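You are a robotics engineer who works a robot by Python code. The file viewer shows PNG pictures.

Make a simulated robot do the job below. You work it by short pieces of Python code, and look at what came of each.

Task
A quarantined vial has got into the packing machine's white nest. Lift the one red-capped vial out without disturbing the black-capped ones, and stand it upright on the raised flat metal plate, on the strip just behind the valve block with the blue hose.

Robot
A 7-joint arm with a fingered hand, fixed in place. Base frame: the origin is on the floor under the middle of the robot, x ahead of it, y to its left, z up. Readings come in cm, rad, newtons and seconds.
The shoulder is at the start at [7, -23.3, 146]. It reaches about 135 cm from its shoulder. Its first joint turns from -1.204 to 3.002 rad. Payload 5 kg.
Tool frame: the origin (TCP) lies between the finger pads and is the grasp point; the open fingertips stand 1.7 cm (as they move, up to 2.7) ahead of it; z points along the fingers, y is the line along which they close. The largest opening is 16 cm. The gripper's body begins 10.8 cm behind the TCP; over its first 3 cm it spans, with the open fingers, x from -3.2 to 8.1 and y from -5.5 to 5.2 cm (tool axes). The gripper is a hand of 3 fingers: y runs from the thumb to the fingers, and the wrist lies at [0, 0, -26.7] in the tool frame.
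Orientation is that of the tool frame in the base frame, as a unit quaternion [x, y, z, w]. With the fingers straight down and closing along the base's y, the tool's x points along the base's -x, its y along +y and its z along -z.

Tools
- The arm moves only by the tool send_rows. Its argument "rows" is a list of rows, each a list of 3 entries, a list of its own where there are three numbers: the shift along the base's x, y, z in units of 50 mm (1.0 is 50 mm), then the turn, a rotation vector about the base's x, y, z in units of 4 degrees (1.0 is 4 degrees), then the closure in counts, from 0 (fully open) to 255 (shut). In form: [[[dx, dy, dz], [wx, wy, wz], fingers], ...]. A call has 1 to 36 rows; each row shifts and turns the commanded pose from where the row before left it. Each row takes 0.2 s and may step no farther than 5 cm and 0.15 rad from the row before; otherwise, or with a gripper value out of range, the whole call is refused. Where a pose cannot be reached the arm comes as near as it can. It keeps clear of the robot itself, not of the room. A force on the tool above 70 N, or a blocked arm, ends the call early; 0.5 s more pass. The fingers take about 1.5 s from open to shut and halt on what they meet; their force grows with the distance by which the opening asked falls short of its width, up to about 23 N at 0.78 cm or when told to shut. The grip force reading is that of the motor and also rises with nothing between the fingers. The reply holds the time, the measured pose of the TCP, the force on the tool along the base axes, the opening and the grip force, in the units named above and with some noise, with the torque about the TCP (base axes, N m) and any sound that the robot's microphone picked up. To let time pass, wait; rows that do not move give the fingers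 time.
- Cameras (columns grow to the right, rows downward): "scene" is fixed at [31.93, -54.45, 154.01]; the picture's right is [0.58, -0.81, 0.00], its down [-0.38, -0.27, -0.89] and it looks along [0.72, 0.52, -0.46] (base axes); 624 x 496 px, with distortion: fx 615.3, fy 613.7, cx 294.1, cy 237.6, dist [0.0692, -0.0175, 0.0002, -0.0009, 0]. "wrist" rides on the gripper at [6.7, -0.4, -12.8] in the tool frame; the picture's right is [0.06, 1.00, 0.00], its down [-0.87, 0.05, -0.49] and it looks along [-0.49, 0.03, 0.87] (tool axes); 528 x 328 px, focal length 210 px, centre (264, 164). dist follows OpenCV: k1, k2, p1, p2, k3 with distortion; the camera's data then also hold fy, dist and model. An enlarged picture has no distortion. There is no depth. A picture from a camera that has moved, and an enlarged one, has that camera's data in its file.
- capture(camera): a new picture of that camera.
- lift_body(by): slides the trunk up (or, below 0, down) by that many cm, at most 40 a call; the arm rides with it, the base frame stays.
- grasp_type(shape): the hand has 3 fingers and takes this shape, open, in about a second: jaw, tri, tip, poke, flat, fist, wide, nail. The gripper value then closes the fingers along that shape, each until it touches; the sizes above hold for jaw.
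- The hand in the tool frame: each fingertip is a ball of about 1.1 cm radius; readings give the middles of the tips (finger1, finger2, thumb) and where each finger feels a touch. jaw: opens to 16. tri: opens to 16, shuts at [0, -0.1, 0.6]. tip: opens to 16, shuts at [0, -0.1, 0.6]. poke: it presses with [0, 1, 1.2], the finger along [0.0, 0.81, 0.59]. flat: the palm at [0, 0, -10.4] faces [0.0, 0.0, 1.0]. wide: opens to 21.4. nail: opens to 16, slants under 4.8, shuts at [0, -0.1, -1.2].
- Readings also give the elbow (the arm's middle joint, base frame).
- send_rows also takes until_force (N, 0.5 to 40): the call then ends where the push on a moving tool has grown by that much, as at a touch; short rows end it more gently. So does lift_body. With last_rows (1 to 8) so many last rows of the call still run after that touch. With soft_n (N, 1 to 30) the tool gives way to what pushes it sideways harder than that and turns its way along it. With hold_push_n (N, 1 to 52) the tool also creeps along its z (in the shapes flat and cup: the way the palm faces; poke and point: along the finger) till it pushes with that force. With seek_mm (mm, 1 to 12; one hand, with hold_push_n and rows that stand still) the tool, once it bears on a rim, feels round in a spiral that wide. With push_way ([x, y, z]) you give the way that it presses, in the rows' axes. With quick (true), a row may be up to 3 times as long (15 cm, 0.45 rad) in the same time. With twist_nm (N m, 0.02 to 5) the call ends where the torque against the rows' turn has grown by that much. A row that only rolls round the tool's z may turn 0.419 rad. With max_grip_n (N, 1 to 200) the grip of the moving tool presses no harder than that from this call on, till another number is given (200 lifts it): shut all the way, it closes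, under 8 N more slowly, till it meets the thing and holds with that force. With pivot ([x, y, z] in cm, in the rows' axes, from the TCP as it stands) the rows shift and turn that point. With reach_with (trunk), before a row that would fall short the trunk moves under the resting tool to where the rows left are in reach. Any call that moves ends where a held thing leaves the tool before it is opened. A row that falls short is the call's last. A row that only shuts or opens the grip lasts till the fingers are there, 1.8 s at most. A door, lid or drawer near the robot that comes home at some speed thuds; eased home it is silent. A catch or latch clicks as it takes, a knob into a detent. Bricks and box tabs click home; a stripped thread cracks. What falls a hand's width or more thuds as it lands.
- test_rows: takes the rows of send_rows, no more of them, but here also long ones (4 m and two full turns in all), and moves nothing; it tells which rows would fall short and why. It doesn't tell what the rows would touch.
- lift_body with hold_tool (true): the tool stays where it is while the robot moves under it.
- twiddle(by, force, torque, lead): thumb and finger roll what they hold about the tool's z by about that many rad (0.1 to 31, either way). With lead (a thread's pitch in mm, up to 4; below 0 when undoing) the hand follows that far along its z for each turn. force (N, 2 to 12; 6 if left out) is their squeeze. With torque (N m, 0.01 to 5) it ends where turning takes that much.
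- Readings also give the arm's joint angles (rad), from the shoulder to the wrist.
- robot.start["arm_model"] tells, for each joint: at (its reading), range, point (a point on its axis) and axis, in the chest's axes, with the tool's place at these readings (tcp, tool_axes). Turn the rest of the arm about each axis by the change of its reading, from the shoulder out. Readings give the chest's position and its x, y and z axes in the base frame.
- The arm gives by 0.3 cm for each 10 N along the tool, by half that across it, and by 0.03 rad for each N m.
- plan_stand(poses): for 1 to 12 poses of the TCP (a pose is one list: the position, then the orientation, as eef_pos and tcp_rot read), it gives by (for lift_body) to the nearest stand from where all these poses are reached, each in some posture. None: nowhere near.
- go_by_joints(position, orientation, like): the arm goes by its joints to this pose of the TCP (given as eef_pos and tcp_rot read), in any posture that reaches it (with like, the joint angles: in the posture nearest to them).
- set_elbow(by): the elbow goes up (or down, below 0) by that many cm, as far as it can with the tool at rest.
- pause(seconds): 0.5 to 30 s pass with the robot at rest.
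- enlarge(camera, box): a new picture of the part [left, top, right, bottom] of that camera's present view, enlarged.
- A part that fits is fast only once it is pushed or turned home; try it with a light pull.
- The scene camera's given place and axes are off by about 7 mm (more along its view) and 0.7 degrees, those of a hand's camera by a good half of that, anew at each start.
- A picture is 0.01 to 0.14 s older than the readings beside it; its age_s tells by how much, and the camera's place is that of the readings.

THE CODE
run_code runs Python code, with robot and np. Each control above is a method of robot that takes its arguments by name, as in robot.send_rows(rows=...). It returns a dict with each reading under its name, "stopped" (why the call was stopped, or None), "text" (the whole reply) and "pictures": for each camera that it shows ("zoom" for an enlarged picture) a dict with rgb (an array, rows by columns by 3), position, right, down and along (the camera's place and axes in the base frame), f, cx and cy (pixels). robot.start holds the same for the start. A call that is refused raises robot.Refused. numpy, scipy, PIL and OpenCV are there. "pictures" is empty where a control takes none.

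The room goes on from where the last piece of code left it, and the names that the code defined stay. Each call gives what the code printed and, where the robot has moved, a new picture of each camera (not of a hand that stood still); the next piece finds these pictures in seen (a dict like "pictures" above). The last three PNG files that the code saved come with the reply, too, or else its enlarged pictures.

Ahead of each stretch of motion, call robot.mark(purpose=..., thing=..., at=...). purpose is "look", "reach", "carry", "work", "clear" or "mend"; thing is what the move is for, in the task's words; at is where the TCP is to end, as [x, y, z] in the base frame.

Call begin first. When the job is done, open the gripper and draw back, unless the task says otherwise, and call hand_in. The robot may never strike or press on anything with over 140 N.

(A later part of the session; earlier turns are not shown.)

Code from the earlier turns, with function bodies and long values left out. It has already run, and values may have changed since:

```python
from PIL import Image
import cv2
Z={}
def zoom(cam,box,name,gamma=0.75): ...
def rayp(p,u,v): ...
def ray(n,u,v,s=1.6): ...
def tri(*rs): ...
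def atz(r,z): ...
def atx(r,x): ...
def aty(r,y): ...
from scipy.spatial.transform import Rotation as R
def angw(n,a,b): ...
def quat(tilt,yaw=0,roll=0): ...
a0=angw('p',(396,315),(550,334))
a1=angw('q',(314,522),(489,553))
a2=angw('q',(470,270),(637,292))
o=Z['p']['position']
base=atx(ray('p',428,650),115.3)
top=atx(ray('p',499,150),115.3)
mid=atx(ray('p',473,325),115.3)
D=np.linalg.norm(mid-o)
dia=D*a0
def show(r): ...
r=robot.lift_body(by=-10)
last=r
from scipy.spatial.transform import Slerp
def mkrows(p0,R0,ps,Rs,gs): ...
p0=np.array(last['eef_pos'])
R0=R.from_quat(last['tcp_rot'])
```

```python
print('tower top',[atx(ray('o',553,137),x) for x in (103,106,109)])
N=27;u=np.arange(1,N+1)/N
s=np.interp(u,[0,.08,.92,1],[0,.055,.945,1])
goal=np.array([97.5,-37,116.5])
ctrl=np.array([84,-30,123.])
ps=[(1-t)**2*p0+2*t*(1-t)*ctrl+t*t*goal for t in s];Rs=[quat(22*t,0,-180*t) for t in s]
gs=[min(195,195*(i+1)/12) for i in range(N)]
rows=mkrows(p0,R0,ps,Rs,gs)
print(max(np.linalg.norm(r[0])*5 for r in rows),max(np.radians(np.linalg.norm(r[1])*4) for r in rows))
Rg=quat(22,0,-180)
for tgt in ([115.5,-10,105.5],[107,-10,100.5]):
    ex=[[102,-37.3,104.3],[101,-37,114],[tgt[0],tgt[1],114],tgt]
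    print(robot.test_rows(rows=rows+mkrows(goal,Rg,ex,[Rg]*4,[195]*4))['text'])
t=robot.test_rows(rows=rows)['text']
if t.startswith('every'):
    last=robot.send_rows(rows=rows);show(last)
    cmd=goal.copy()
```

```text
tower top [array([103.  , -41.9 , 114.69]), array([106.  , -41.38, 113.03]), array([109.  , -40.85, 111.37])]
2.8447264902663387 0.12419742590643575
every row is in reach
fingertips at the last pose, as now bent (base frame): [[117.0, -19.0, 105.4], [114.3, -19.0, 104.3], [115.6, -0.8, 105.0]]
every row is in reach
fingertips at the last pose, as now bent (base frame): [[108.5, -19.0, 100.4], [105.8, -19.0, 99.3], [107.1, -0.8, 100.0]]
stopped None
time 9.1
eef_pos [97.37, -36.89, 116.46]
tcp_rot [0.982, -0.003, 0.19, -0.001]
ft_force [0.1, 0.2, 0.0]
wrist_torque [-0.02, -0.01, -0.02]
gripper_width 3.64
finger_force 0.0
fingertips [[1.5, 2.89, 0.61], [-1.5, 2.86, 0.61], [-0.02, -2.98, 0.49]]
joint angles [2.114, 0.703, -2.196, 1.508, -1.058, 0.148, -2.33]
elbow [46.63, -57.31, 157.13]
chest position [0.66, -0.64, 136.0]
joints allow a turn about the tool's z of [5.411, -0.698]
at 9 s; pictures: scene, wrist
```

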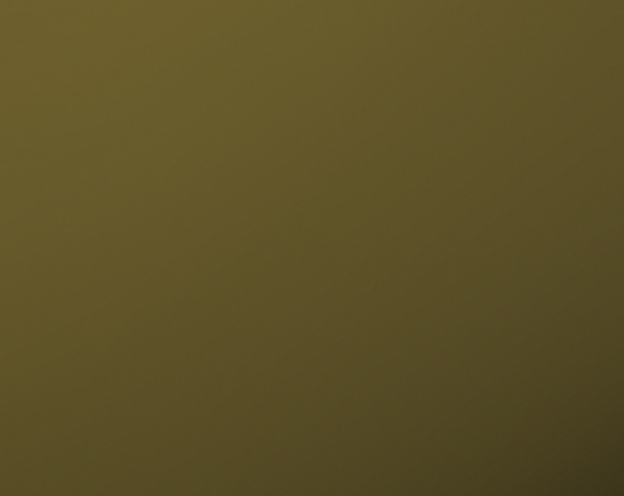

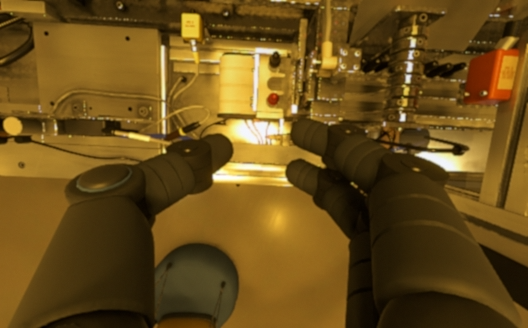

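```python
print(last['text'])
print({k:v for k,v in seen['wrist'].items() if k!='rgb'})
zoom('wrist',[225,40,345,125],'r',0.9)
zoom('wrist',[0,0,220,170],'s',0.8)
zoom('wrist',[0,0,130,80],'t',0.7)
```

```text
time: 9.1
eef_pos: [97.37, -36.89, 116.46]
tcp_rot: [0.982, -0.003, 0.19, -0.001]
ft_force: [0.1, 0.2, 0.0]
wrist_torque: [-0.02, -0.01, -0.02]
gripper_width: 3.64
finger_force: 0.0
shape: tip
fingertips: [[1.5, 2.89, 0.61], [-1.5, 2.86, 0.61], [-0.02, -2.98, 0.49]]
joint angles: [2.114, 0.703, -2.196, 1.508, -1.058, 0.148, -2.33]
elbow: [46.63, -57.31, 157.13]
joints allow a turn about the tool's z of: [5.411, -0.698]
trunk travel left (down, up): [-75.0, 19.0]
chest position: [0.66, -0.64, 136.0]
chest axes: [[1.0, 0.0, -0.0049], [0.0, 1.0, 0.0045], [0.0049, -0.0045, 1.0]]
{'position': array([ 98.86, -36.52, 130.95]), 'right': array([ 0.0538, -0.9984,  0.0198]), 'down': array([-0.99  , -0.0507,  0.1317]), 'along': array([-0.1305, -0.0266, -0.9911]), 'f': 209.5, 'cx': 264.0, 'cy': 164.0, 'age_s': 0.117}
at 9 s; pictures: r.png, s.png, t.png
```

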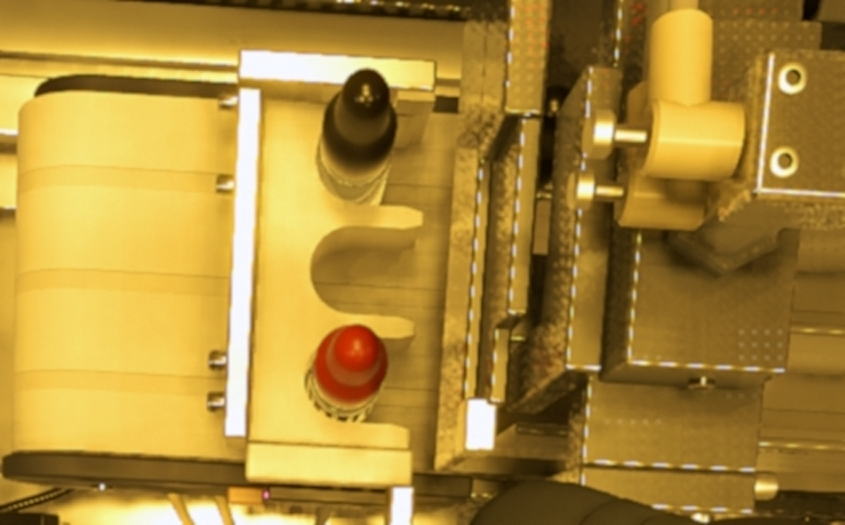

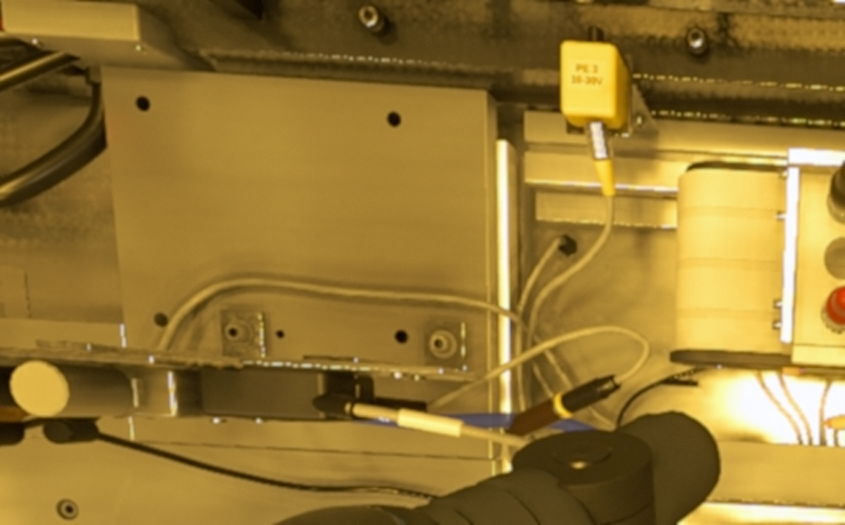

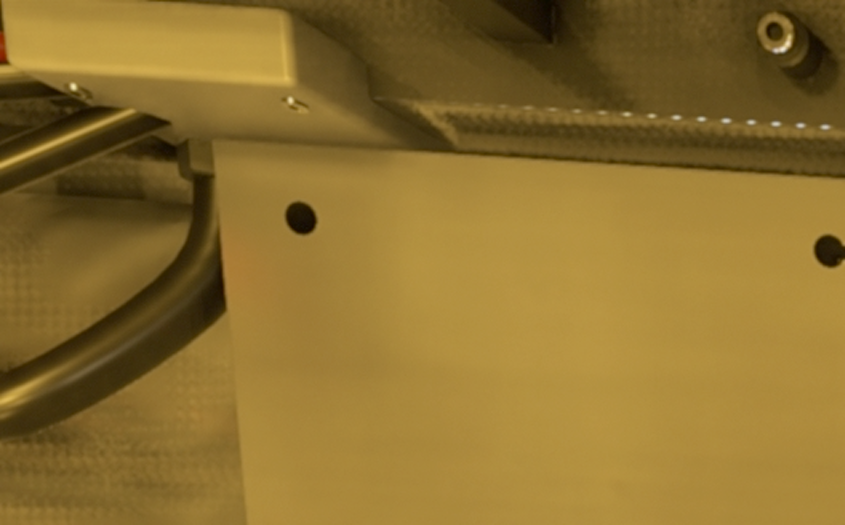

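```python
from scipy.optimize import least_squares
print(atz(ray('s',67,509),95),atz(ray('s',401,337),95),atz(ray('j',87,408),95),atz(ray('s',280,334),95),atz(ray('a',388,768),95))
def G(u,v): return ('g',u*1.6+.3,v*1.6+.3)
PT={
'knob':[('a',459,331),('k',313,279),('s',38,389)],
'sensor':[('j',889,116),('k',38,385),('s',587,74)],
'bolt':[('j',432,18),('k',463,392),('t',775,32)],
'bolt2':[('f',222,243),('s',696,39)],
'hole1':[('a',183,672),('k',819,47),('s',160,320)],
'hole2':[('k',827,294),('t',301,217)],
'hole3':[('j',87,408),('s',401,337)],
'hole4':[('a',388,768),('s',280,334)],
'screwL':[G(61,278),('c',415,216),('s',67,509)],
'screwR':[G(292,391),('c',51,187)],
'red':[('q',436,352),('r',355,349)],
'black':[('q',585,112),('r',366,93)],
'cylFL':[('o',525,141),('r',784,161)],
'cylBL':[('o',537,122),('r',792,78)],
'speed1':[('o',427,131),('r',602,134)],
'speed2':[('o',423,222),('r',585,190)],
'ns1':[('q',35,620),('r',216,401)],
'ns2':[('q',70,570),('r',218,360)],
'ns3':[('q',205,377),('r',224,184)],
'ns4':[('q',272,270),('r',227,101)],
'wblock':[('q',657,312),('r',481,424)],
'led':[('f',244,768),('r',266,495)],
'plateBR':[('j',574,195),('s',487,90)],
'bpL':[('a',204,216),('k',625,324)],
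'bpR':[('a',637,358),('k',172,307)],
'ss1':[('j',826,325),('k',141,273)],
'ss2':[('j',898,351),('k',94,271)],
}
def cam(n,th):
    p=Z[n];M=np.array([p['right'],p['down'],p['along']],float).T
    U,_,Vt=np.linalg.svd(M);M=U@Vt
    sc=np.linalg.norm(np.array(p['position'])-np.array([31.93,-54.45,154.01]))<.1
    t=th[:6] if sc else th[6:12]
    return np.array(p['position'])+M@t[:3],M@R.from_rotvec(t[3:]).as_matrix(),sc
def proj(n,X,th):
    o,M,sc=cam(n,th);c=M.T@(np.array(X)-o);p=Z[n]
    return np.array([(p['f']*c[0]/c[2]+p['cx']+.5)*1.6-.5,(p['f']*c[1]/c[2]+p['cy']+.5)*1.6-.5])
def cray(n,u,v,th=None):
    th=TH if th is None else th
    o,M,sc=cam(n,th);p=Z[n]
    d=M@np.array([((u+.5)/1.6-.5-p['cx'])/p['f'],((v+.5)/1.6-.5-p['cy'])/p['f'],1]);return o,d/np.linalg.norm(d)
def BA():
    global TH,XS
    names=list(PT)
    X0=np.concatenate([tri(*[ray(*o) for o in PT[k]])[0] for k in names])
    def res(x):
        th=x[:12];out=[th[:3]/np.array([.5,.5,.8]),th[3:6]/.009,th[6:9]/.3,th[9:12]/.005]
        for i,k in enumerate(names):
            for n,u,v in PT[k]:
                sc=cam(n,th)[2]
                sig=(0.0007 if sc else 0.002)*Z[n]['f']*1.6
                out.append((proj(n,x[12+3*i:15+3*i],th)-[u,v])/sig)
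        return np.concatenate(out)
    s=least_squares(res,np.r_[np.zeros(12),X0],loss='soft_l1',x_scale='jac')
    TH=s.x[:12];XS={k:s.x[12+3*i:15+3*i] for i,k in enumerate(names)}
    print('th',TH.round(4),'cost',s.cost)
    for k in names: print(k,XS[k].round(2),[(n,(proj(n,XS[k],TH)-[u,v]).round(1).tolist()) for n,u,v in PT[k]])
BA()
```

```text
[91.89  3.5  95.  ] [102.13 -14.84  95.  ] [ 99.68 -14.58  95.  ] [101.93  -8.48  95.  ] [99.42 -8.34 95.  ]
th [ 0.0051 -0.4887  0.0402  0.0046  0.0136 -0.0022  0.018   0.1158  0.1564
 -0.0049 -0.0013 -0.0034] cost 7.604088950589766
knob [ 98.23 -12.28 109.54] [('a', [-1.3, -2.2]), ('k', [-0.5, -0.4]), ('s', [0.4, -0.1])]
sensor [112.85 -26.46 100.46] [('j', [-6.3, 1.1]), ('k', [-1.7, 3.9]), ('s', [0.6, -0.3])]
bolt [116.55 -14.74  96.58] [('j', [-0.3, 0.4]), ('k', [0.1, 2.1]), ('t', [0.1, 0.2])]
bolt2 [116.52 -30.38  96.65] [('f', [-0.7, -0.2]), ('s', [0.2, -0.0])]
hole1 [101.86  -2.45  95.11] [('a', [0.2, -0.5]), ('k', [0.4, -0.6]), ('s', [0.1, 0.0])]
hole2 [112.51  -2.43  95.09] [('k', [-0.1, -0.3]), ('t', [-0.0, -0.1])]
hole3 [101.73 -14.92  95.07] [('j', [0.2, 0.2]), ('s', [-0.1, 0.0])]
hole4 [101.52  -8.6   95.07] [('a', [-0.2, -0.2]), ('s', [0.1, -0.0])]
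screwL [91.44  3.49 94.97] [('g', [0.4, 0.4]), ('c', [0.4, 0.4]), ('s', [-0.2, 0.2])]
screwR [ 90.87 -16.94  95.02] [('g', [-0.1, 0.1]), ('c', [-0.1, 0.2])]
red [103.36 -37.97 105.12] [('q', [-4.5, -0.2]), ('r', [1.5, -0.3])]
black [108.02 -37.86 105.03] [('q', [0.1, -0.0]), ('r', [-0.0, 0.0])]
cylFL [103.9  -42.17 115.28] [('o', [0.1, -0.0]), ('r', [-0.1, 0.0])]
cylBL [104.79 -42.16 115.29] [('o', [-0.1, 0.0]), ('r', [0.1, -0.0])]
speed1 [104.27 -40.2  114.65] [('o', [-0.4, 0.1]), ('r', [0.2, -0.1])]
speed2 [104.27 -40.5  112.55] [('o', [0.1, -0.0]), ('r', [-0.1, 0.0])]
ns1 [102.75 -35.11 101.23] [('q', [3.7, 0.6]), ('r', [-1.5, 0.3])]
ns2 [103.62 -35.11 101.25] [('q', [3.8, 0.6]), ('r', [-1.5, 0.3])]
ns3 [107.34 -35.06 101.21] [('q', [3.4, 0.4]), ('r', [-1.2, 0.2])]
ns4 [108.93 -35.08 101.55] [('q', [0.7, 0.1]), ('r', [-0.3, 0.1])]
wblock [101.8  -40.12 107.38] [('q', [1.3, -0.0]), ('r', [-0.4, 0.1])]
led [101.01 -36.4   98.01] [('f', [-3.3, -0.4]), ('r', [2.8, -0.4])]
plateBR [114.27 -19.53  95.02] [('j', [2.3, 1.4]), ('s', [-0.9, 0.1])]
bpL [ 99.4   -4.94 109.37] [('a', [0.2, -0.3]), ('k', [0.1, -0.5])]
bpR [ 99.46 -15.86 109.48] [('a', [0.0, -0.1]), ('k', [0.0, -0.2])]
ss1 [113.21 -25.75  94.92] [('j', [0.4, -0.7]), ('k', [0.4, -1.8])]
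ss2 [113.21 -27.32  94.92] [('j', [0.4, -0.7]), ('k', [0.4, -1.8])]
at 9 s; pictures: none, as the robot has not moved
```

```python
zoom('wrist',[250,70,330,120],'u',1.0)
zoom('wrist',[60,90,460,328],'v',0.55)
zoom('wrist',[170,105,370,225],'w',0.55)
```

```text
at 9 s; pictures: u.png, v.png, w.png
```

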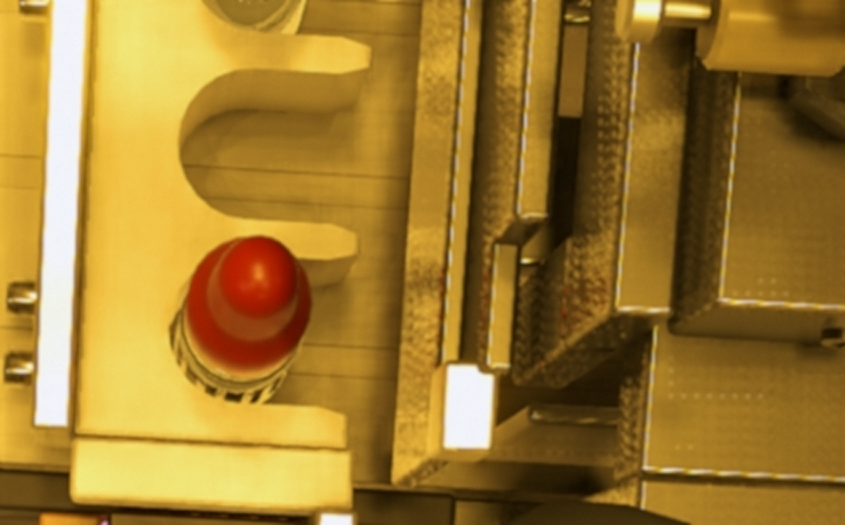

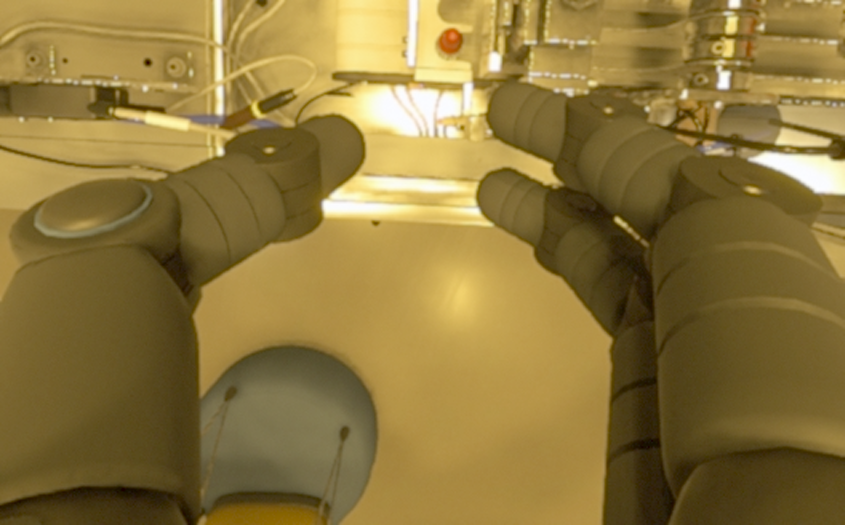

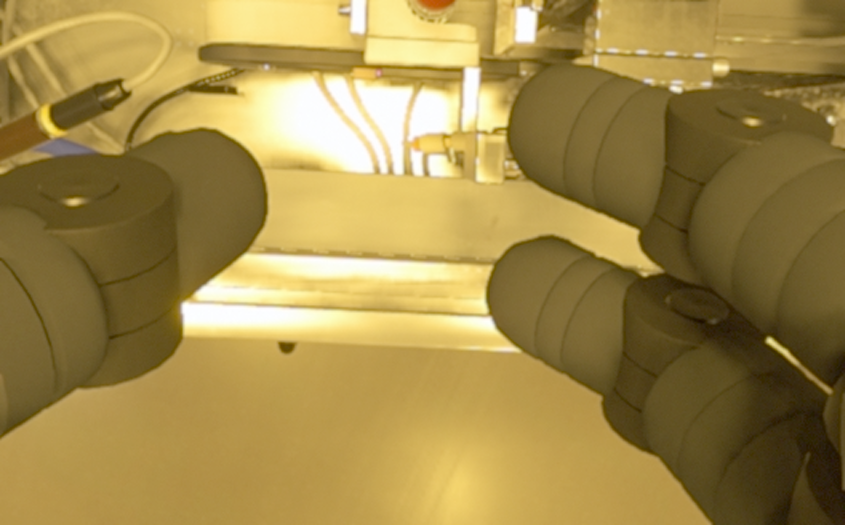

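```python
Pt=np.array(last['eef_pos']);Rt=R.from_quat(last['tcp_rot'])
def toolray(n,u,v):
    o,d=cray(n,u,v);return Rt.inv().apply(o-Pt),Rt.inv().apply(d)
for nm,n,uv,x in [('f1 tip','w',(578,130),1.5),('f2 tip','w',(545,293),-1.5),('th tip','w',(203,192),0),('f1 dip','w',(745,112),2.75),('f2 dip','w',(697,304),-.25),('f1 pip','v',(750,180),3.0),('th ip','w',(78,186),1.3),('th mp','v',(95,208),1.7)]:
    print(nm,atx(toolray(n,*uv),x))
for nm,X in [('f1',[1.5,2.89,.61]),('f2',[-1.5,2.86,.61]),('th',[0,-2.98,.49])]:
    print(nm,proj('w',Pt+Rt.apply(X),TH), 1.1*Z['w']['f']*1.6/np.linalg.norm(np.array(X)-[6.7,-.4,-12.8]))
def T2(*obs): return tri(*[cray(*o) for o in obs])
print('wall bottom front',T2(('q',545,720),('u',393,483)))
print('wblock top FL',T2(('q',613,327),('u',445,446)),'FR',T2(('q',675,348),('u',491,449)),'BL',T2(('q',640,277),('u',448,365)))
print('wall top front',T2(('q',606,415),('u',428,442)))
print('plate2 front top',T2(('q',704,271),('u',498,367)))
print('plate3 front top',T2(('q',776,91),('u',532,216)))
print('tower FL',T2(('q',812,188),('u',646,470)))
print('side plate top',T2(('o',398,317),('u',620,310)))
print('block top FL',T2(('o',437,318),('u',722,302)))
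print('rail front top',T2(('q',72,630),('u',52,425)))
print('back rail',T2(('q',322,203),('r',241,78)))
print('nest FL',T2(('q',103,677),('u',76,435)),T2(('q',66,718),('u',73,497)))
print('pusher',T2(('q',412,722),('u',322,515)))
```

```text
f1 tip [1.5  2.83 0.71]
f2 tip [-1.5   2.71  0.5 ]
th tip [ 0.   -3.28  0.65]
f1 dip [ 2.75  4.48 -1.53]
f2 dip [-0.25  4.52 -1.61]
f1 pip [ 3.    5.61 -5.84]
th ip [ 1.3  -4.37 -2.04]
th mp [ 1.7  -6.3  -6.02]
f1 [582.73296678 132.58004916] 65.9773536620608
f2 [552.51610187 290.27576642] 60.64049536967155
th [219.36611586 197.34214106] 64.44460694741439
wall bottom front (array([101.38, -39.93, 103.18]), [0.03, 0.03])
wblock top FL (array([101.37, -39.89, 107.37]), [0.02, 0.02]) FR (array([101.38, -40.39, 107.37]), [0.0, 0.0]) BL (array([102.19, -39.85, 107.4 ]), [0.02, 0.02])
wall top front (array([101.53, -39.89, 106.35]), [0.03, 0.03])
plate2 front top (array([102.16, -40.35, 107.69]), [0.0, 0.0])
plate3 front top (array([103.42, -40.37, 108.86]), [0.0, 0.0])
tower FL (array([100.97, -41.39, 109.67]), [0.1, 0.1])
side plate top (array([102.15, -40.77, 111.43]), [0.04, 0.04])
block top FL (array([102.21, -41.54, 111.68]), [0.0, 0.0])
rail front top (array([101.97, -35.63, 101.85]), [0.0, 0.0])
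back rail (array([109.11, -35.38, 102.36]), [0.01, 0.01])
nest FL (array([101.9 , -35.96, 101.51]), [0.03, 0.03]) (array([101.1 , -35.94, 101.54]), [0.0, 0.0])
pusher (array([100.93, -39.01, 103.01]), [0.06, 0.06])
at 9 s; pictures: none, as the robot has not moved
```

```python
def seg(a,b,r0,r1,n):
    return [list(np.array(a)+(np.array(b)-np.array(a))*t)+[r0+(r1-r0)*t] for t in np.linspace(0,1,n)]
def hand(w):
    S=[];lab=[];yt=1.1+w/2;k=(3.64-w)/2
    def add(l,pts): S.extend(pts);lab.extend([l]*len(pts))
    for nm,x in (('f1',1.5),('f2',-1.5)):
        tip=[x,yt,.6];dip=[x,4.5-.8*k,-1.55+.15*k];pip=[x,5.6-.4*k,-5.84+.1*k];b=[x,3.6,-11]
        add(nm+'tip',seg(tip,dip,1.1,1.15,4));add(nm+'dip',[[x+s,dip[1],dip[2],1.25] for s in(-.3,.3)])
        add(nm+'mid',seg(dip,pip,1.25,1.4,5));add(nm+'prox',seg(pip,b,1.7,1.7,5))
    tip=[0,-yt-.05,.5];dip=[0,-4.37+.8*k,-2.04+.1*k];pip=[0,-6.3+.45*k,-6.0];b=[0,-3.5,-11]
    add('thtip',seg(tip,dip,1.1,1.15,4));add('thdip',[[s,dip[1],dip[2],1.3] for s in(-.3,.3)])
    add('thmid',seg(dip,pip,1.3,1.45,5));add('thprox',seg(pip,b,1.9,1.9,5))
    for z in(-11.9,-13.5,-15.5):
        for x in(-2,0,2):
            for y in(-4,-2,0,2,4): add('palm',[[x,y,z,1.5]])
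    for z in(-11.8,-13.8):
        for x in(4,5.5,7.1):
            for y in(-2.5,0,2.5): add('cam',[[x,y,z,1.0]])
    add('wrist',seg([0,0,-18],[0,0,-28],4.5,5,5))
    return np.array(S),lab
BOX={'wall':([101.38,-40.15,103.1],[109,-39.89,106.35]),'wblock':([101.37,-40.4,106.3],[102.2,-39.87,107.4]),
'p2':([102.1,-40.5,104],[103.5,-40.22,107.7]),'p3':([103.4,-40.6,104],[110,-40.22,108.9]),'side':([102.1,-41.5,104],[110,-40.75,111.45]),
'tower':([100.95,-45,98],[110,-41.35,109.7]),'blk':([102.2,-44.5,109],[106,-41.5,111.7]),'scr':([103.9,-42,112.2],[104.7,-40.0,115]),'cyl':([103.5,-43.6,111],[106.5,-41,115.4]),
'nest':([101.1,-39.2,98],[109.2,-35.9,101.52]),'rail':([101.9,-35.9,98],[109.2,-35.35,101.87]),'brail':([109.1,-39.2,98],[109.7,-35.35,102.4]),
'pusher':([98.8,-39.8,99],[101,-38.95,103.05]),'pcyl':([98.5,-48,98],[101,-41,103.3]),
'bp':([99.2,-15.9,95],[99.7,-4.9,109.5]),'valve':([96.5,-20,101],[99.5,-5.5,109.6]),'bp2':([99.2,-22,98],[99.8,-15,105.5]),'plate':([88,-19.5,93],[114.3,0,95.05]),
'cable':([100,-20,95],[104.3,-3,96.5]),'beam':([114.3,-60,90],[120,10,97]),'strip':([115.8,-60,99],[119.5,10,101]),'cartons':([119,-25,97],[123,10,107]),'jbox':([112.5,-4,95],[116,4,100]),'sensor':([109,-27.8,97],[114.3,-25.2,100.6]),'guard':([86,6,108],[135,12,200])}
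BL=np.array([b[0] for b in BOX.values()]);BH=np.array([b[1] for b in BOX.values()]);BN=list(BOX)+['black']
def clear(P,Rm,w,full=False):
    S,lab=hand(w);C=Rm.apply(S[:,:3])+P;r=S[:,3]
    q=np.maximum(BL[None]-C[:,None],C[:,None]-BH[None]);D=np.linalg.norm(np.maximum(q,0),axis=2)+np.minimum(q.max(2),0)
    rho=np.hypot(C[:,0]-108.02,C[:,1]+37.86)
    d1=np.hypot(rho,np.maximum(C[:,2]-105.05,0))-.53;d2=np.hypot(np.maximum(rho-.8,0),np.maximum(C[:,2]-103.9,0))
    D=np.c_[D,np.minimum(d1,d2)]-r[:,None]
    if full: return [(BN[j],lab[D[:,j].argmin()],round(float(D[:,j].min()),2)) for j in np.argsort(D.min(0))[:5]]
    return D.min()
def grasp(V,rad,act,yaw,tilt,far):
    # act: x of the pinching finger; far=+1 thumb on the far side
    L=2*(1.1+rad);dy=np.sqrt(L*L-1.5**2)
    f=np.array([act,dy/2-.025,.6]);t=np.array([0,-dy/2-.025,.5]);m=(f+t)/2
    e1=(t-f)/np.linalg.norm(t-f);e3=np.array([0,0,1.]);e3=e3-e1*(e1@e3);e3/=np.linalg.norm(e3)
    A=np.c_[e1,np.cross(e3,e1),e3]
    w1=np.array([far,0,0.]);w3=np.array([0,-np.sin(np.radians(tilt)),-np.cos(np.radians(tilt))])
    B=np.c_[w1,np.cross(w3,w1),w3]
    Rm=R.from_euler('z',yaw,degrees=True)*R.from_matrix(B@A.T)
    return np.array(V)-Rm.apply(m),Rm,dy-2.25,m
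for rad,z in((.75,103.25),(.52,104.6)):
  for far in(1,-1):
    for act in(1.5,-1.5):
      for tilt in(10,15,20,25,30,35,40):
        best=None
        for yaw in range(-40,50,3):
            P,Rm,w,m=grasp([103.36,-37.97,z],rad,act,yaw,tilt,far)
            c=min(clear(P,Rm,w),clear(P,Rm,w+1.0))
            if best is None or c>best[0]: best=(c,yaw,P,Rm,w)
        if best[0]>0.05: print(rad,far,act,tilt,'yaw',best[1],round(best[0],2),clear(best[2],best[3],best[4]+1,True)[:3])
```

```text
0.52 1 1.5 10 yaw 14 0.36 [('black', 'thtip', 0.36), ('wall', 'f1tip', 0.55), ('pusher', 'f1tip', 0.61)]
0.52 1 1.5 15 yaw 14 0.42 [('black', 'thtip', 0.42), ('wall', 'f1tip', 0.54), ('pusher', 'f1tip', 0.59)]
0.52 1 1.5 20 yaw 11 0.44 [('black', 'thtip', 0.44), ('pusher', 'f1tip', 0.61), ('rail', 'f2tip', 0.61)]
0.52 1 1.5 25 yaw -4 0.38 [('rail', 'f2tip', 0.38), ('black', 'thdip', 0.38), ('wall', 'thtip', 0.46)]
0.52 1 1.5 30 yaw 23 0.17 [('rail', 'f2tip', 0.17), ('wall', 'f1tip', 0.2), ('pusher', 'f1tip', 0.44)]
0.52 -1 -1.5 10 yaw 2 0.27 [('black', 'f2dip', 0.32), ('wblock', 'thdip', 0.41), ('wall', 'thtip', 0.48)]
0.52 -1 -1.5 15 yaw 2 0.34 [('black', 'f2dip', 0.34), ('wall', 'thtip', 0.52), ('wblock', 'thdip', 0.55)]
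0.52 -1 -1.5 20 yaw 5 0.42 [('wall', 'thtip', 0.42), ('black', 'f2dip', 0.54), ('wblock', 'thdip', 0.57)]
0.52 -1 -1.5 25 yaw 5 0.38 [('rail', 'f1tip', 0.38), ('wall', 'thtip', 0.43), ('black', 'f2dip', 0.59)]
0.52 -1 -1.5 30 yaw -1 0.16 [('rail', 'f1tip', 0.16), ('black', 'f2dip', 0.24), ('nest', 'f1tip', 0.56)]
at 9 s; pictures: none, as the robot has not moved
```

```python
def overlay(n,name,circles,pts=[]):
    im=np.array(Image.open(n+'.png').convert('RGB')).copy();o,M,_=cam(n,TH)
    for C,r,col in circles:
        d=np.array(C)-o;D=np.linalg.norm(d);d/=D;a=np.cross(d,[1,0,.3]);a/=np.linalg.norm(a);b=np.cross(d,a)
        rr=r*np.sqrt(1-(r/D)**2);cc=np.array(C)-d*r*r/D
        for t in np.linspace(0,2*np.pi,48,endpoint=False):
            u,v=proj(n,cc+rr*(a*np.cos(t)+b*np.sin(t)),TH);cv2.circle(im,(int(round(u)),int(round(v))),1,col,-1)
    for X,col in pts:
        u,v=proj(n,X,TH);cv2.drawMarker(im,(int(round(u)),int(round(v))),col,cv2.MARKER_CROSS,14,1)
    Image.fromarray(im).save(name+'.png')
overlay('w','ow',[(Pt+Rt.apply(t),1.1,(0,255,255)) for t in last['fingertips']])
for yaw in(5,8,11,14):
  for tilt in (15,18,21):
    P,Rm,w,m=grasp([103.36,-37.97,104.7],.52,1.5,yaw,tilt,1)
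    print(yaw,tilt,P.round(2),round(w,2),clear(P,Rm,w+.9,True)[:4])
Pg,Rg,wg,mg=grasp([103.36,-37.97,104.7],.52,1.5,11,18,1)
for yaw in(-60,-30,0,20,40,60,80):
    for x in (107,108):
        Rp=R.from_euler('z',yaw,degrees=True)*Rg;Pp=np.array([x,-11.5,100.55])-Rp.apply(mg)
        ex=[Pg+[0,0,5],Pg,Pg+[0,2,10],Pp+[0,0,10],Pp]
        t=robot.test_rows(rows=mkrows(cmd,quat(22,0,-180),ex,[Rg,Rg,Rg,Rp,Rp],[230]*5))['text']
        print(yaw,x,Rp.apply([0,0,-1]).round(2),clear(Pp,Rp,2.5,True)[:3],t[:110].replace('\n',' '))
```

```text
5 15 [103.63 -37.15 105.05] 0.62 [('black', 'thtip', 0.46), ('wall', 'thdip', 0.62), ('p3', 'thdip', 0.68), ('pusher', 'f1tip', 0.83)]
5 18 [103.63 -37.13 105.  ] 0.62 [('black', 'thtip', 0.47), ('wall', 'thdip', 0.75), ('rail', 'f2tip', 0.82), ('pusher', 'f1tip', 0.82)]
5 21 [103.63 -37.12 104.96] 0.62 [('black', 'thtip', 0.48), ('rail', 'f2tip', 0.67), ('wall', 'thtip', 0.8), ('pusher', 'f1tip', 0.81)]
8 15 [103.59 -37.14 105.05] 0.62 [('black', 'thtip', 0.46), ('wall', 'f1tip', 0.74), ('pusher', 'f1tip', 0.77), ('p3', 'thdip', 0.86)]
8 18 [103.59 -37.12 105.  ] 0.62 [('black', 'thtip', 0.48), ('wall', 'f1tip', 0.74), ('pusher', 'f1tip', 0.76), ('rail', 'f2tip', 0.81)]
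8 21 [103.58 -37.11 104.96] 0.62 [('black', 'thtip', 0.5), ('rail', 'f2tip', 0.67), ('wall', 'f1tip', 0.74), ('pusher', 'f1tip', 0.75)]
11 15 [103.54 -37.13 105.05] 0.62 [('black', 'thtip', 0.48), ('wall', 'f1tip', 0.64), ('pusher', 'f1tip', 0.73), ('rail', 'f2tip', 0.96)]
11 18 [103.54 -37.11 105.  ] 0.62 [('black', 'thtip', 0.51), ('wall', 'f1tip', 0.63), ('pusher', 'f1tip', 0.72), ('rail', 'f2tip', 0.81)]
11 21 [103.54 -37.1  104.96] 0.62 [('black', 'thtip', 0.54), ('wall', 'f1tip', 0.63), ('rail', 'f2tip', 0.67), ('pusher', 'f1tip', 0.7)]
14 15 [103.5  -37.12 105.05] 0.62 [('black', 'thtip', 0.51), ('wall', 'f1tip', 0.53), ('pusher', 'f1tip', 0.68), ('rail', 'f2tip', 0.96)]
14 18 [103.5 -37.1 105. ] 0.62 [('wall', 'f1tip', 0.53), ('black', 'thtip', 0.55), ('pusher', 'f1tip', 0.67), ('rail', 'f2tip', 0.81)]
14 21 [103.49 -37.09 104.96] 0.62 [('wall', 'f1tip', 0.52), ('black', 'thtip', 0.59), ('pusher', 'f1tip', 0.66), ('rail', 'f2tip', 0.67)]
-60 107 [0.25 0.18 0.95] [('cable', 'f1tip', 3.08), ('jbox', 'f2dip', 3.42), ('plate', 'f2tip', 3.43)] would fall short: row 4, 5 (row 4: joint 3, 5 at its end (1 is at the shoulder); short by 20.0 cm and 0.855 ra
-60 108 [0.25 0.18 0.95] [('jbox', 'f2dip', 2.7), ('plate', 'f2tip', 3.43), ('cable', 'f1tip', 3.52)] would fall short: row 4, 5 (row 4: joint 3, 5 at its end (1 is at the shoulder); short by 20.1 cm and 0.855 ra
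-30 107 [0.13 0.28 0.95] [('bp', 'f1prox', 2.16), ('valve', 'f1prox', 2.36), ('cable', 'f1tip', 2.87)] would fall short: row 4, 5 (row 4: joint 3, 5 at its end (1 is at the shoulder); short by 16.3 cm and 0.349 ra
-30 108 [0.13 0.28 0.95] [('cable', 'f1tip', 3.12), ('bp', 'f1prox', 3.16), ('strip', 'thdip', 3.25)] would fall short: row 4, 5 (row 4: joint 3, 5 at its end (1 is at the shoulder); short by 16.8 cm and 0.349 ra
0 107 [-0.03  0.31  0.95] [('bp', 'f1prox', 0.04), ('valve', 'f1prox', 0.24), ('cable', 'f2tip', 2.17)] would fall short: row 4, 5 (row 4: joint 3, 5 at its end (1 is at the shoulder); short by 5.3 cm and 0.017 rad
0 108 [-0.03  0.31  0.95] [('bp', 'f1prox', 1.04), ('valve', 'f1prox', 1.24), ('cable', 'f2tip', 2.62)] would fall short: row 4, 5 (row 4: joint 3, 5 at its end (1 is at the shoulder); short by 7.5 cm and 0.017 rad
20 107 [-0.13  0.28  0.95] [('bp', 'f2prox', -0.67), ('valve', 'f2prox', -0.47), ('cable', 'f2tip', 1.99)] every row is in reach fingertips at the last pose, as now bent (base frame): [[104.0, -12.4, 100.4], [103.9, -
20 108 [-0.13  0.28  0.95] [('bp', 'f2prox', 0.33), ('valve', 'f2prox', 0.53), ('cable', 'f2tip', 2.23)] every row is in reach fingertips at the last pose, as now bent (base frame): [[105.0, -12.4, 100.4], [104.9, -
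40 107 [-0.22  0.22  0.95] [('bp', 'f2prox', -1.5), ('valve', 'f2prox', -1.3), ('bp2', 'f1prox', 0.73)] every row is in reach fingertips at the last pose, as now bent (base frame): [[104.5, -13.3, 100.4], [103.4, -
40 108 [-0.22  0.22  0.95] [('bp', 'f2prox', -0.5), ('valve', 'f2prox', -0.3), ('bp2', 'f1prox', 1.35)] every row is in reach fingertips at the last pose, as now bent (base frame): [[105.5, -13.3, 100.4], [104.4, -
60 107 [-0.28  0.13  0.95] [('bp', 'f2prox', -1.63), ('valve', 'f2prox', -1.43), ('bp2', 'f1prox', 0.45)] every row is in reach fingertips at the last pose, as now bent (base frame): [[105.3, -14.0, 100.4], [103.4, -
60 108 [-0.28  0.13  0.95] [('bp', 'f2prox', -0.63), ('valve', 'f2prox', -0.43), ('bp2', 'f2prox', 0.76)] every row is in reach fingertips at the last pose, as now bent (base frame): [[106.3, -14.0, 100.4], [104.4, -
80 107 [-0.31  0.03  0.95] [('bp', 'f2prox', -1.24), ('valve', 'f2prox', -1.04), ('bp2', 'f2prox', -0.7)] every row is in reach fingertips at the last pose, as now bent (base frame): [[106.3, -14.4, 100.4], [103.7, -
80 108 [-0.31  0.03  0.95] [('bp', 'f2prox', -0.24), ('valve', 'f2prox', -0.04), ('bp2', 'f2prox', 0.3)] every row is in reach fingertips at the last pose, as now bent (base frame): [[107.3, -14.4, 100.4], [104.7, -
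at 9 s; pictures: scene, wrist, ow.png
```

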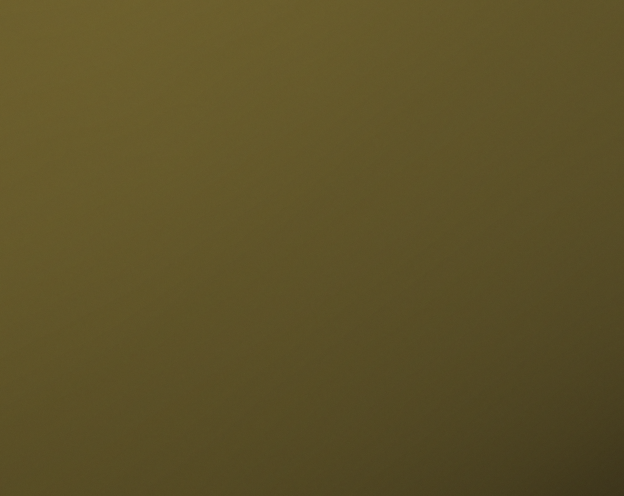

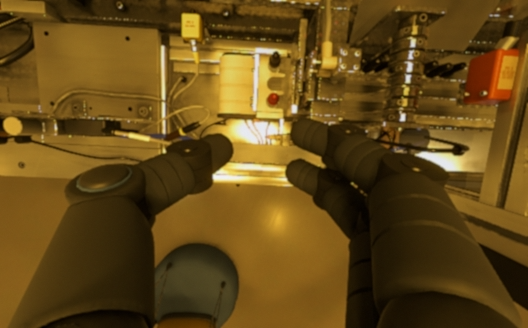

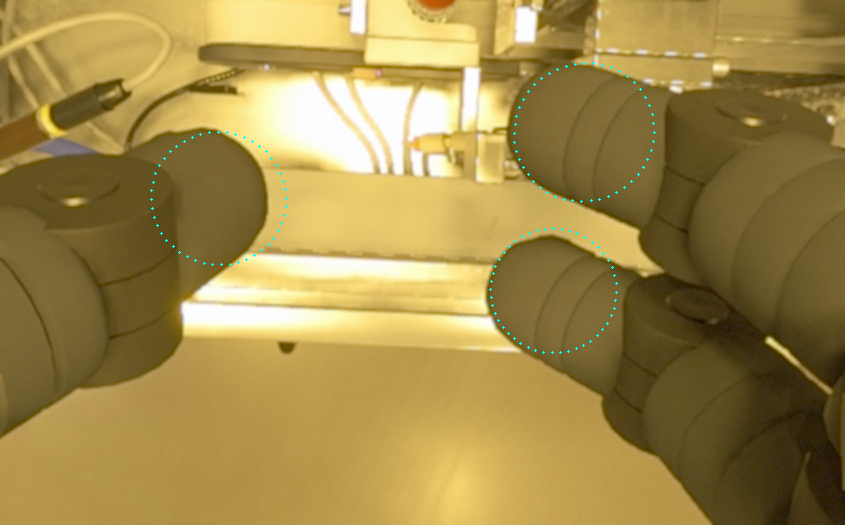

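```python
BOX['tube']=([104,-41.9,111],[112,-40.7,115.3])
BL=np.array([b[0] for b in BOX.values()]);BH=np.array([b[1] for b in BOX.values()]);BN=list(BOX)+['black']
for tilt in (8,10,12,14):
  for yaw in(11,14,17):
    P,Rm,w,m=grasp([103.36,-37.97,104.7],.52,1.5,yaw,tilt,1)
    print(yaw,tilt,P.round(2),clear(P,Rm,w+.9,True), 'up:',round(min(clear(P+Rm.apply([0,0,-h]),Rm,w+.9) for h in(1,2,3,4,6,8)),2))
for tilt in (10,12):
  Pg,Rg,wg,mg=grasp([103.36,-37.97,104.7],.52,1.5,13,tilt,1)
  for yaw in(0,10,20,80,95,110,125):
        x=108
        Rp=R.from_euler('z',yaw,degrees=True)*Rg;Pp=np.array([x,-11.5,100.55])-Rp.apply(mg)
        ex=[Pg+[0,0,5],Pg,Pg+[0,2,10],Pp+[0,0,10],Pp]
        t=robot.test_rows(rows=mkrows(cmd,quat(22,0,-180),ex,[Rg,Rg,Rg,Rp,Rp],[230]*5))['text']
        print(tilt,yaw,Rp.apply([0,0,-1]).round(2),clear(Pp,Rp,2.2,True)[:2],t.split('\n')[0])
```

```text
11 8 [103.55 -37.17 105.14] [('black', 'thtip', 0.41), ('wall', 'thdip', 0.62), ('p3', 'thdip', 0.73), ('pusher', 'f1tip', 0.75), ('tube', 'thprox', 0.82)] up: 0.78
14 8 [103.51 -37.16 105.14] [('black', 'thtip', 0.42), ('wall', 'f1tip', 0.53), ('pusher', 'f1tip', 0.71), ('p3', 'thdip', 0.92), ('p2', 'f1tip', 1.0)] up: 0.68
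17 8 [103.47 -37.16 105.14] [('wall', 'f1tip', 0.43), ('black', 'thtip', 0.45), ('pusher', 'f1tip', 0.67), ('p2', 'f1tip', 0.9), ('wblock', 'f1tip', 0.95)] up: 0.57
11 10 [103.55 -37.16 105.11] [('black', 'thtip', 0.43), ('wall', 'f1tip', 0.64), ('pusher', 'f1tip', 0.74), ('p3', 'thdip', 0.82), ('tube', 'thprox', 1.05)] up: 0.81
14 10 [103.51 -37.15 105.11] [('black', 'thtip', 0.45), ('wall', 'f1tip', 0.53), ('pusher', 'f1tip', 0.7), ('p2', 'f1tip', 1.0), ('p3', 'thdip', 1.0)] up: 0.71
17 10 [103.46 -37.14 105.11] [('wall', 'f1tip', 0.43), ('black', 'thtip', 0.49), ('pusher', 'f1tip', 0.67), ('p2', 'f1tip', 0.9), ('wblock', 'f1tip', 0.97)] up: 0.6
11 12 [103.55 -37.15 105.09] [('black', 'thtip', 0.45), ('wall', 'f1tip', 0.64), ('pusher', 'f1tip', 0.74), ('p3', 'thdip', 0.91), ('p2', 'f1tip', 1.1)] up: 0.85
14 12 [103.5  -37.14 105.09] [('black', 'thtip', 0.47), ('wall', 'f1tip', 0.53), ('pusher', 'f1tip', 0.69), ('p2', 'f1tip', 1.0), ('p3', 'thdip', 1.09)] up: 0.74
17 12 [103.46 -37.13 105.09] [('wall', 'f1tip', 0.43), ('black', 'thtip', 0.52), ('pusher', 'f1tip', 0.66), ('p2', 'f1tip', 0.9), ('wblock', 'f1tip', 1.0)] up: 0.64
11 14 [103.55 -37.13 105.06] [('black', 'thtip', 0.47), ('wall', 'f1tip', 0.64), ('pusher', 'f1tip', 0.73), ('p3', 'thdip', 1.0), ('rail', 'f2tip', 1.01)] up: 0.88
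14 14 [103.5  -37.12 105.06] [('black', 'thtip', 0.5), ('wall', 'f1tip', 0.53), ('pusher', 'f1tip', 0.69), ('p2', 'f1tip', 1.0), ('rail', 'f2tip', 1.01)] up: 0.77
17 14 [103.46 -37.12 105.06] [('wall', 'f1tip', 0.43), ('black', 'thtip', 0.55), ('pusher', 'f1tip', 0.65), ('p2', 'f1tip', 0.89), ('rail', 'f2tip', 1.01)] up: 0.67
10 0 [-0.01  0.18  0.98] [('bp', 'f1prox', 1.19), ('valve', 'f1prox', 1.39)] would fall short: row 4, 5 (row 4: joint 3, 5 at its end (1 is at the shoulder); short by 7.4 cm and 0.0 rad; another posture of the arm reaches the last pose; with reach_with the robot looks for a place from which the rows are in reach)
10 10 [-0.04  0.17  0.98] [('bp', 'f1prox', 0.97), ('valve', 'f1prox', 1.17)] would fall short: row 4, 5 (row 4: joint 3 at its end (1 is at the shoulder); short by 3.1 cm and 0.017 rad; another posture of the arm reaches the last pose; with reach_with the robot looks for a place from which the rows are in reach)
10 20 [-0.07  0.16  0.98] [('bp', 'f2prox', 0.67), ('valve', 'f2prox', 0.87)] every row is in reach
10 80 [-0.17  0.02  0.98] [('bp', 'f2prox', 1.17), ('bp2', 'f2prox', 1.24)] every row is in reach
10 95 [-0.17 -0.02  0.98] [('bp', 'f2prox', 2.0), ('valve', 'f2prox', 2.19)] every row is in reach
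10 110 [-0.16 -0.07  0.98] [('cable', 'f2tip', 2.8), ('bp', 'palm', 2.92)] every row is in reach
10 125 [-0.14 -0.11  0.98] [('bp', 'palm', 2.53), ('valve', 'palm', 2.59)] every row is in reach
12 0 [-0.02  0.21  0.98] [('bp', 'f1prox', 1.14), ('valve', 'f1prox', 1.34)] would fall short: row 4, 5 (row 4: joint 3, 5 at its end (1 is at the shoulder); short by 7.4 cm and 0.0 rad; another posture of the arm reaches the last pose; with reach_with the robot looks for a place from which the rows are in reach)
12 10 [-0.05  0.2   0.98] [('bp', 'f1prox', 0.89), ('valve', 'f1prox', 1.09)] would fall short: row 4, 5 (row 4: joint 3 at its end (1 is at the shoulder); short by 3.0 cm and 0.017 rad; another posture of the arm reaches the last pose; with reach_with the robot looks for a place from which the rows are in reach)
12 20 [-0.09  0.19  0.98] [('bp', 'f2prox', 0.56), ('valve', 'f2prox', 0.76)] every row is in reach
12 80 [-0.21  0.02  0.98] [('bp', 'f2prox', 0.82), ('valve', 'f2prox', 1.0)] every row is in reach
12 95 [-0.21 -0.03  0.98] [('bp', 'f2prox', 1.67), ('valve', 'f2prox', 1.86)] every row is in reach
12 110 [-0.19 -0.09  0.98] [('bp', 'palm', 2.6), ('valve', 'palm', 2.67)] every row is in reach
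12 125 [-0.16 -0.13  0.98] [('bp', 'palm', 2.27), ('valve', 'palm', 2.33)] every row is in reach
at 9 s; pictures: scene, wrist
```

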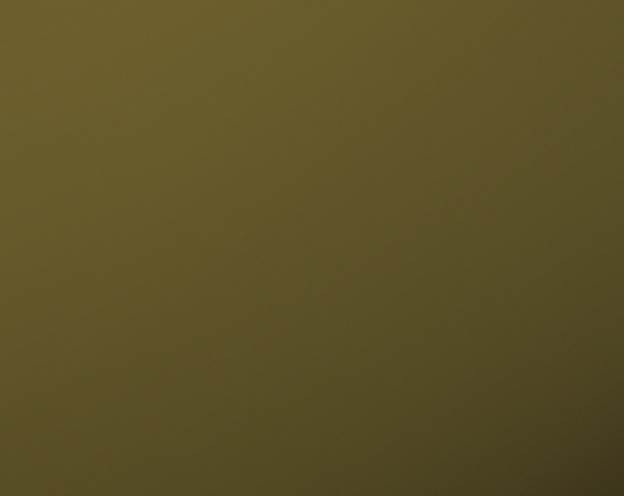

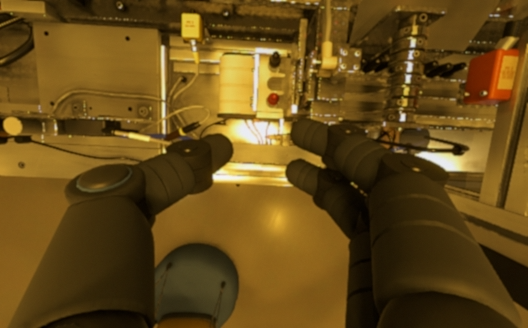

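```python
Pg,Rg,wg,mg=grasp([103.36,-37.97,104.7],.52,1.5,11,12,1)
up=Rg.apply([0,0,-1]);Ppre=Pg+3.5*up
Rc=quat(22,0,-180);sl=Slerp([0,1],R.concatenate([Rc,Rg]))
print(np.degrees((Rg*Rc.inv()).magnitude()))
N=20;u=np.arange(1,N+1)/N
b0=cmd;b1=np.array([99,-33.5,117.]);b2=Pg+10*up;b3=Ppre
ps=[(1-t)**3*b0+3*t*(1-t)**2*b1+3*t*t*(1-t)*b2+t**3*b3 for t in u]
sr=np.interp(np.arange(1,N+1),[0,1,15,17,N],[0,.04,.95,1,1])
Rs=[sl(t) for t in sr];gs=[min(230,195+7*(i+1)) for i in range(N)]
print([round(clear(p,r_,3.64-(g-195)*3.54/60),1) for p,r_,g in zip(ps,Rs,gs)])
rows=mkrows(cmd,Rc,ps,Rs,gs)
print(max(np.radians(np.linalg.norm(r[1])*4) for r in rows))
t=robot.test_rows(rows=rows)['text'];print(t)
if t.startswith('every') and min(clear(p,r_,3.64-(g-195)*3.54/60) for p,r_,g in zip(ps,Rs,gs))>.7:
    robot.mark(purpose='reach',thing='red-capped vial',at=Pg.round(1).tolist())
    last=robot.send_rows(rows=rows);show(last);cmd=Ppre.copy();Rc=Rg
    print(Ppre,Rg.as_quat())
    zoom('wrist',[180,100,350,215],'x',0.7)
```

```text
106.4122118029984
[np.float64(3.7), np.float64(3.9), np.float64(4.0), np.float64(4.1), np.float64(4.1), np.float64(4.0), np.float64(3.9), np.float64(3.9), np.float64(3.8), np.float64(3.8), np.float64(3.7), np.float64(3.7), np.float64(3.6), np.float64(3.4), np.float64(3.0), np.float64(2.7), np.float64(2.5), np.float64(2.4), np.float64(2.0), np.float64(1.5)]
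0.1207208249189735
every row is in reach
fingertips at the last pose, as now bent (base frame): [[100.2, -37.1, 108.0], [101.1, -34.3, 107.4], [106.3, -37.3, 108.2]]
stopped None
time 13.7
eef_pos [103.51, -36.27, 108.51]
tcp_rot [-0.594, 0.798, -0.086, -0.059]
ft_force [-0.1, -0.4, 0.3]
wrist_torque [-0.01, 0.04, -0.02]
gripper_width 1.63
finger_force 0.0
fingertips [[1.47, 1.83, 0.58], [-1.52, 1.78, 0.61], [-0.02, -1.88, 0.52]]
joint angles [1.857, 0.286, -2.262, 0.796, -1.414, 0.421, -0.836]
elbow [59.93, -36.5, 149.45]
chest position [0.79, -0.39, 136.23]
joints allow a turn about the tool's z of [3.84, -2.269]
[103.51515374 -36.41061101 108.50918079] [-0.59313767  0.79814079 -0.08751264 -0.05916517]
at 14 s; pictures: scene, wrist, x.png
```

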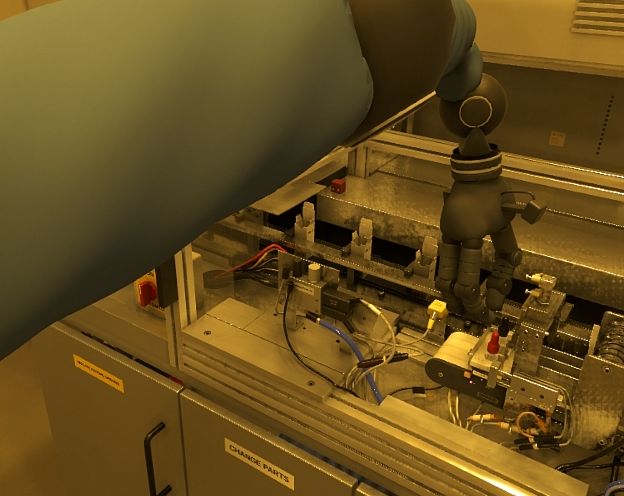

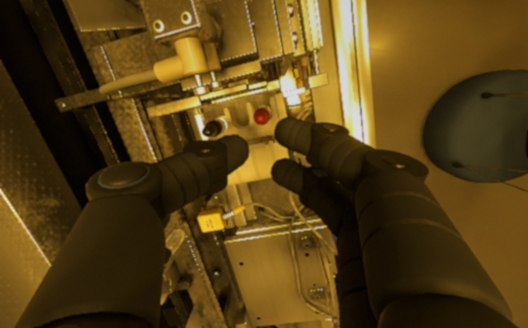

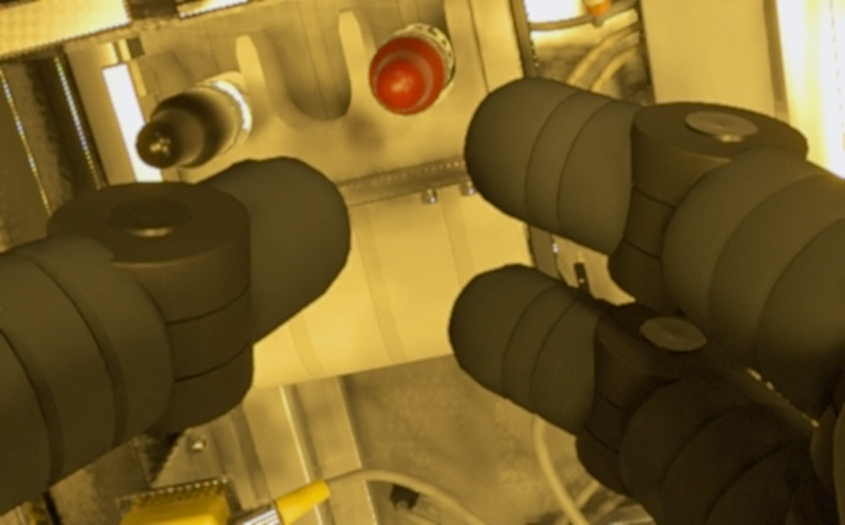

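```python
Pt=np.array(last['eef_pos']);Rt=R.from_quat(last['tcp_rot'])
zoom('wrist',[160,0,340,150],'y',0.8)
zoom('scene',[440,270,545,370],'z',0.6)
tips=[(Pt+Rt.apply(t),1.1,(0,255,255)) for t in last['fingertips']]
caps=[(XS['red'],.5,(0,255,0)),(XS['black'],.5,(0,255,0))]
overlay('x','ox',tips+caps)
overlay('y','oy',caps,[(XS[k],(255,0,255)) for k in ('cylFL','cylBL','speed1','speed2','wblock','ns1','ns2')])
overlay('z','oz',tips+caps)
```

```text
at 14 s; pictures: ox.png, oy.png, oz.png
```

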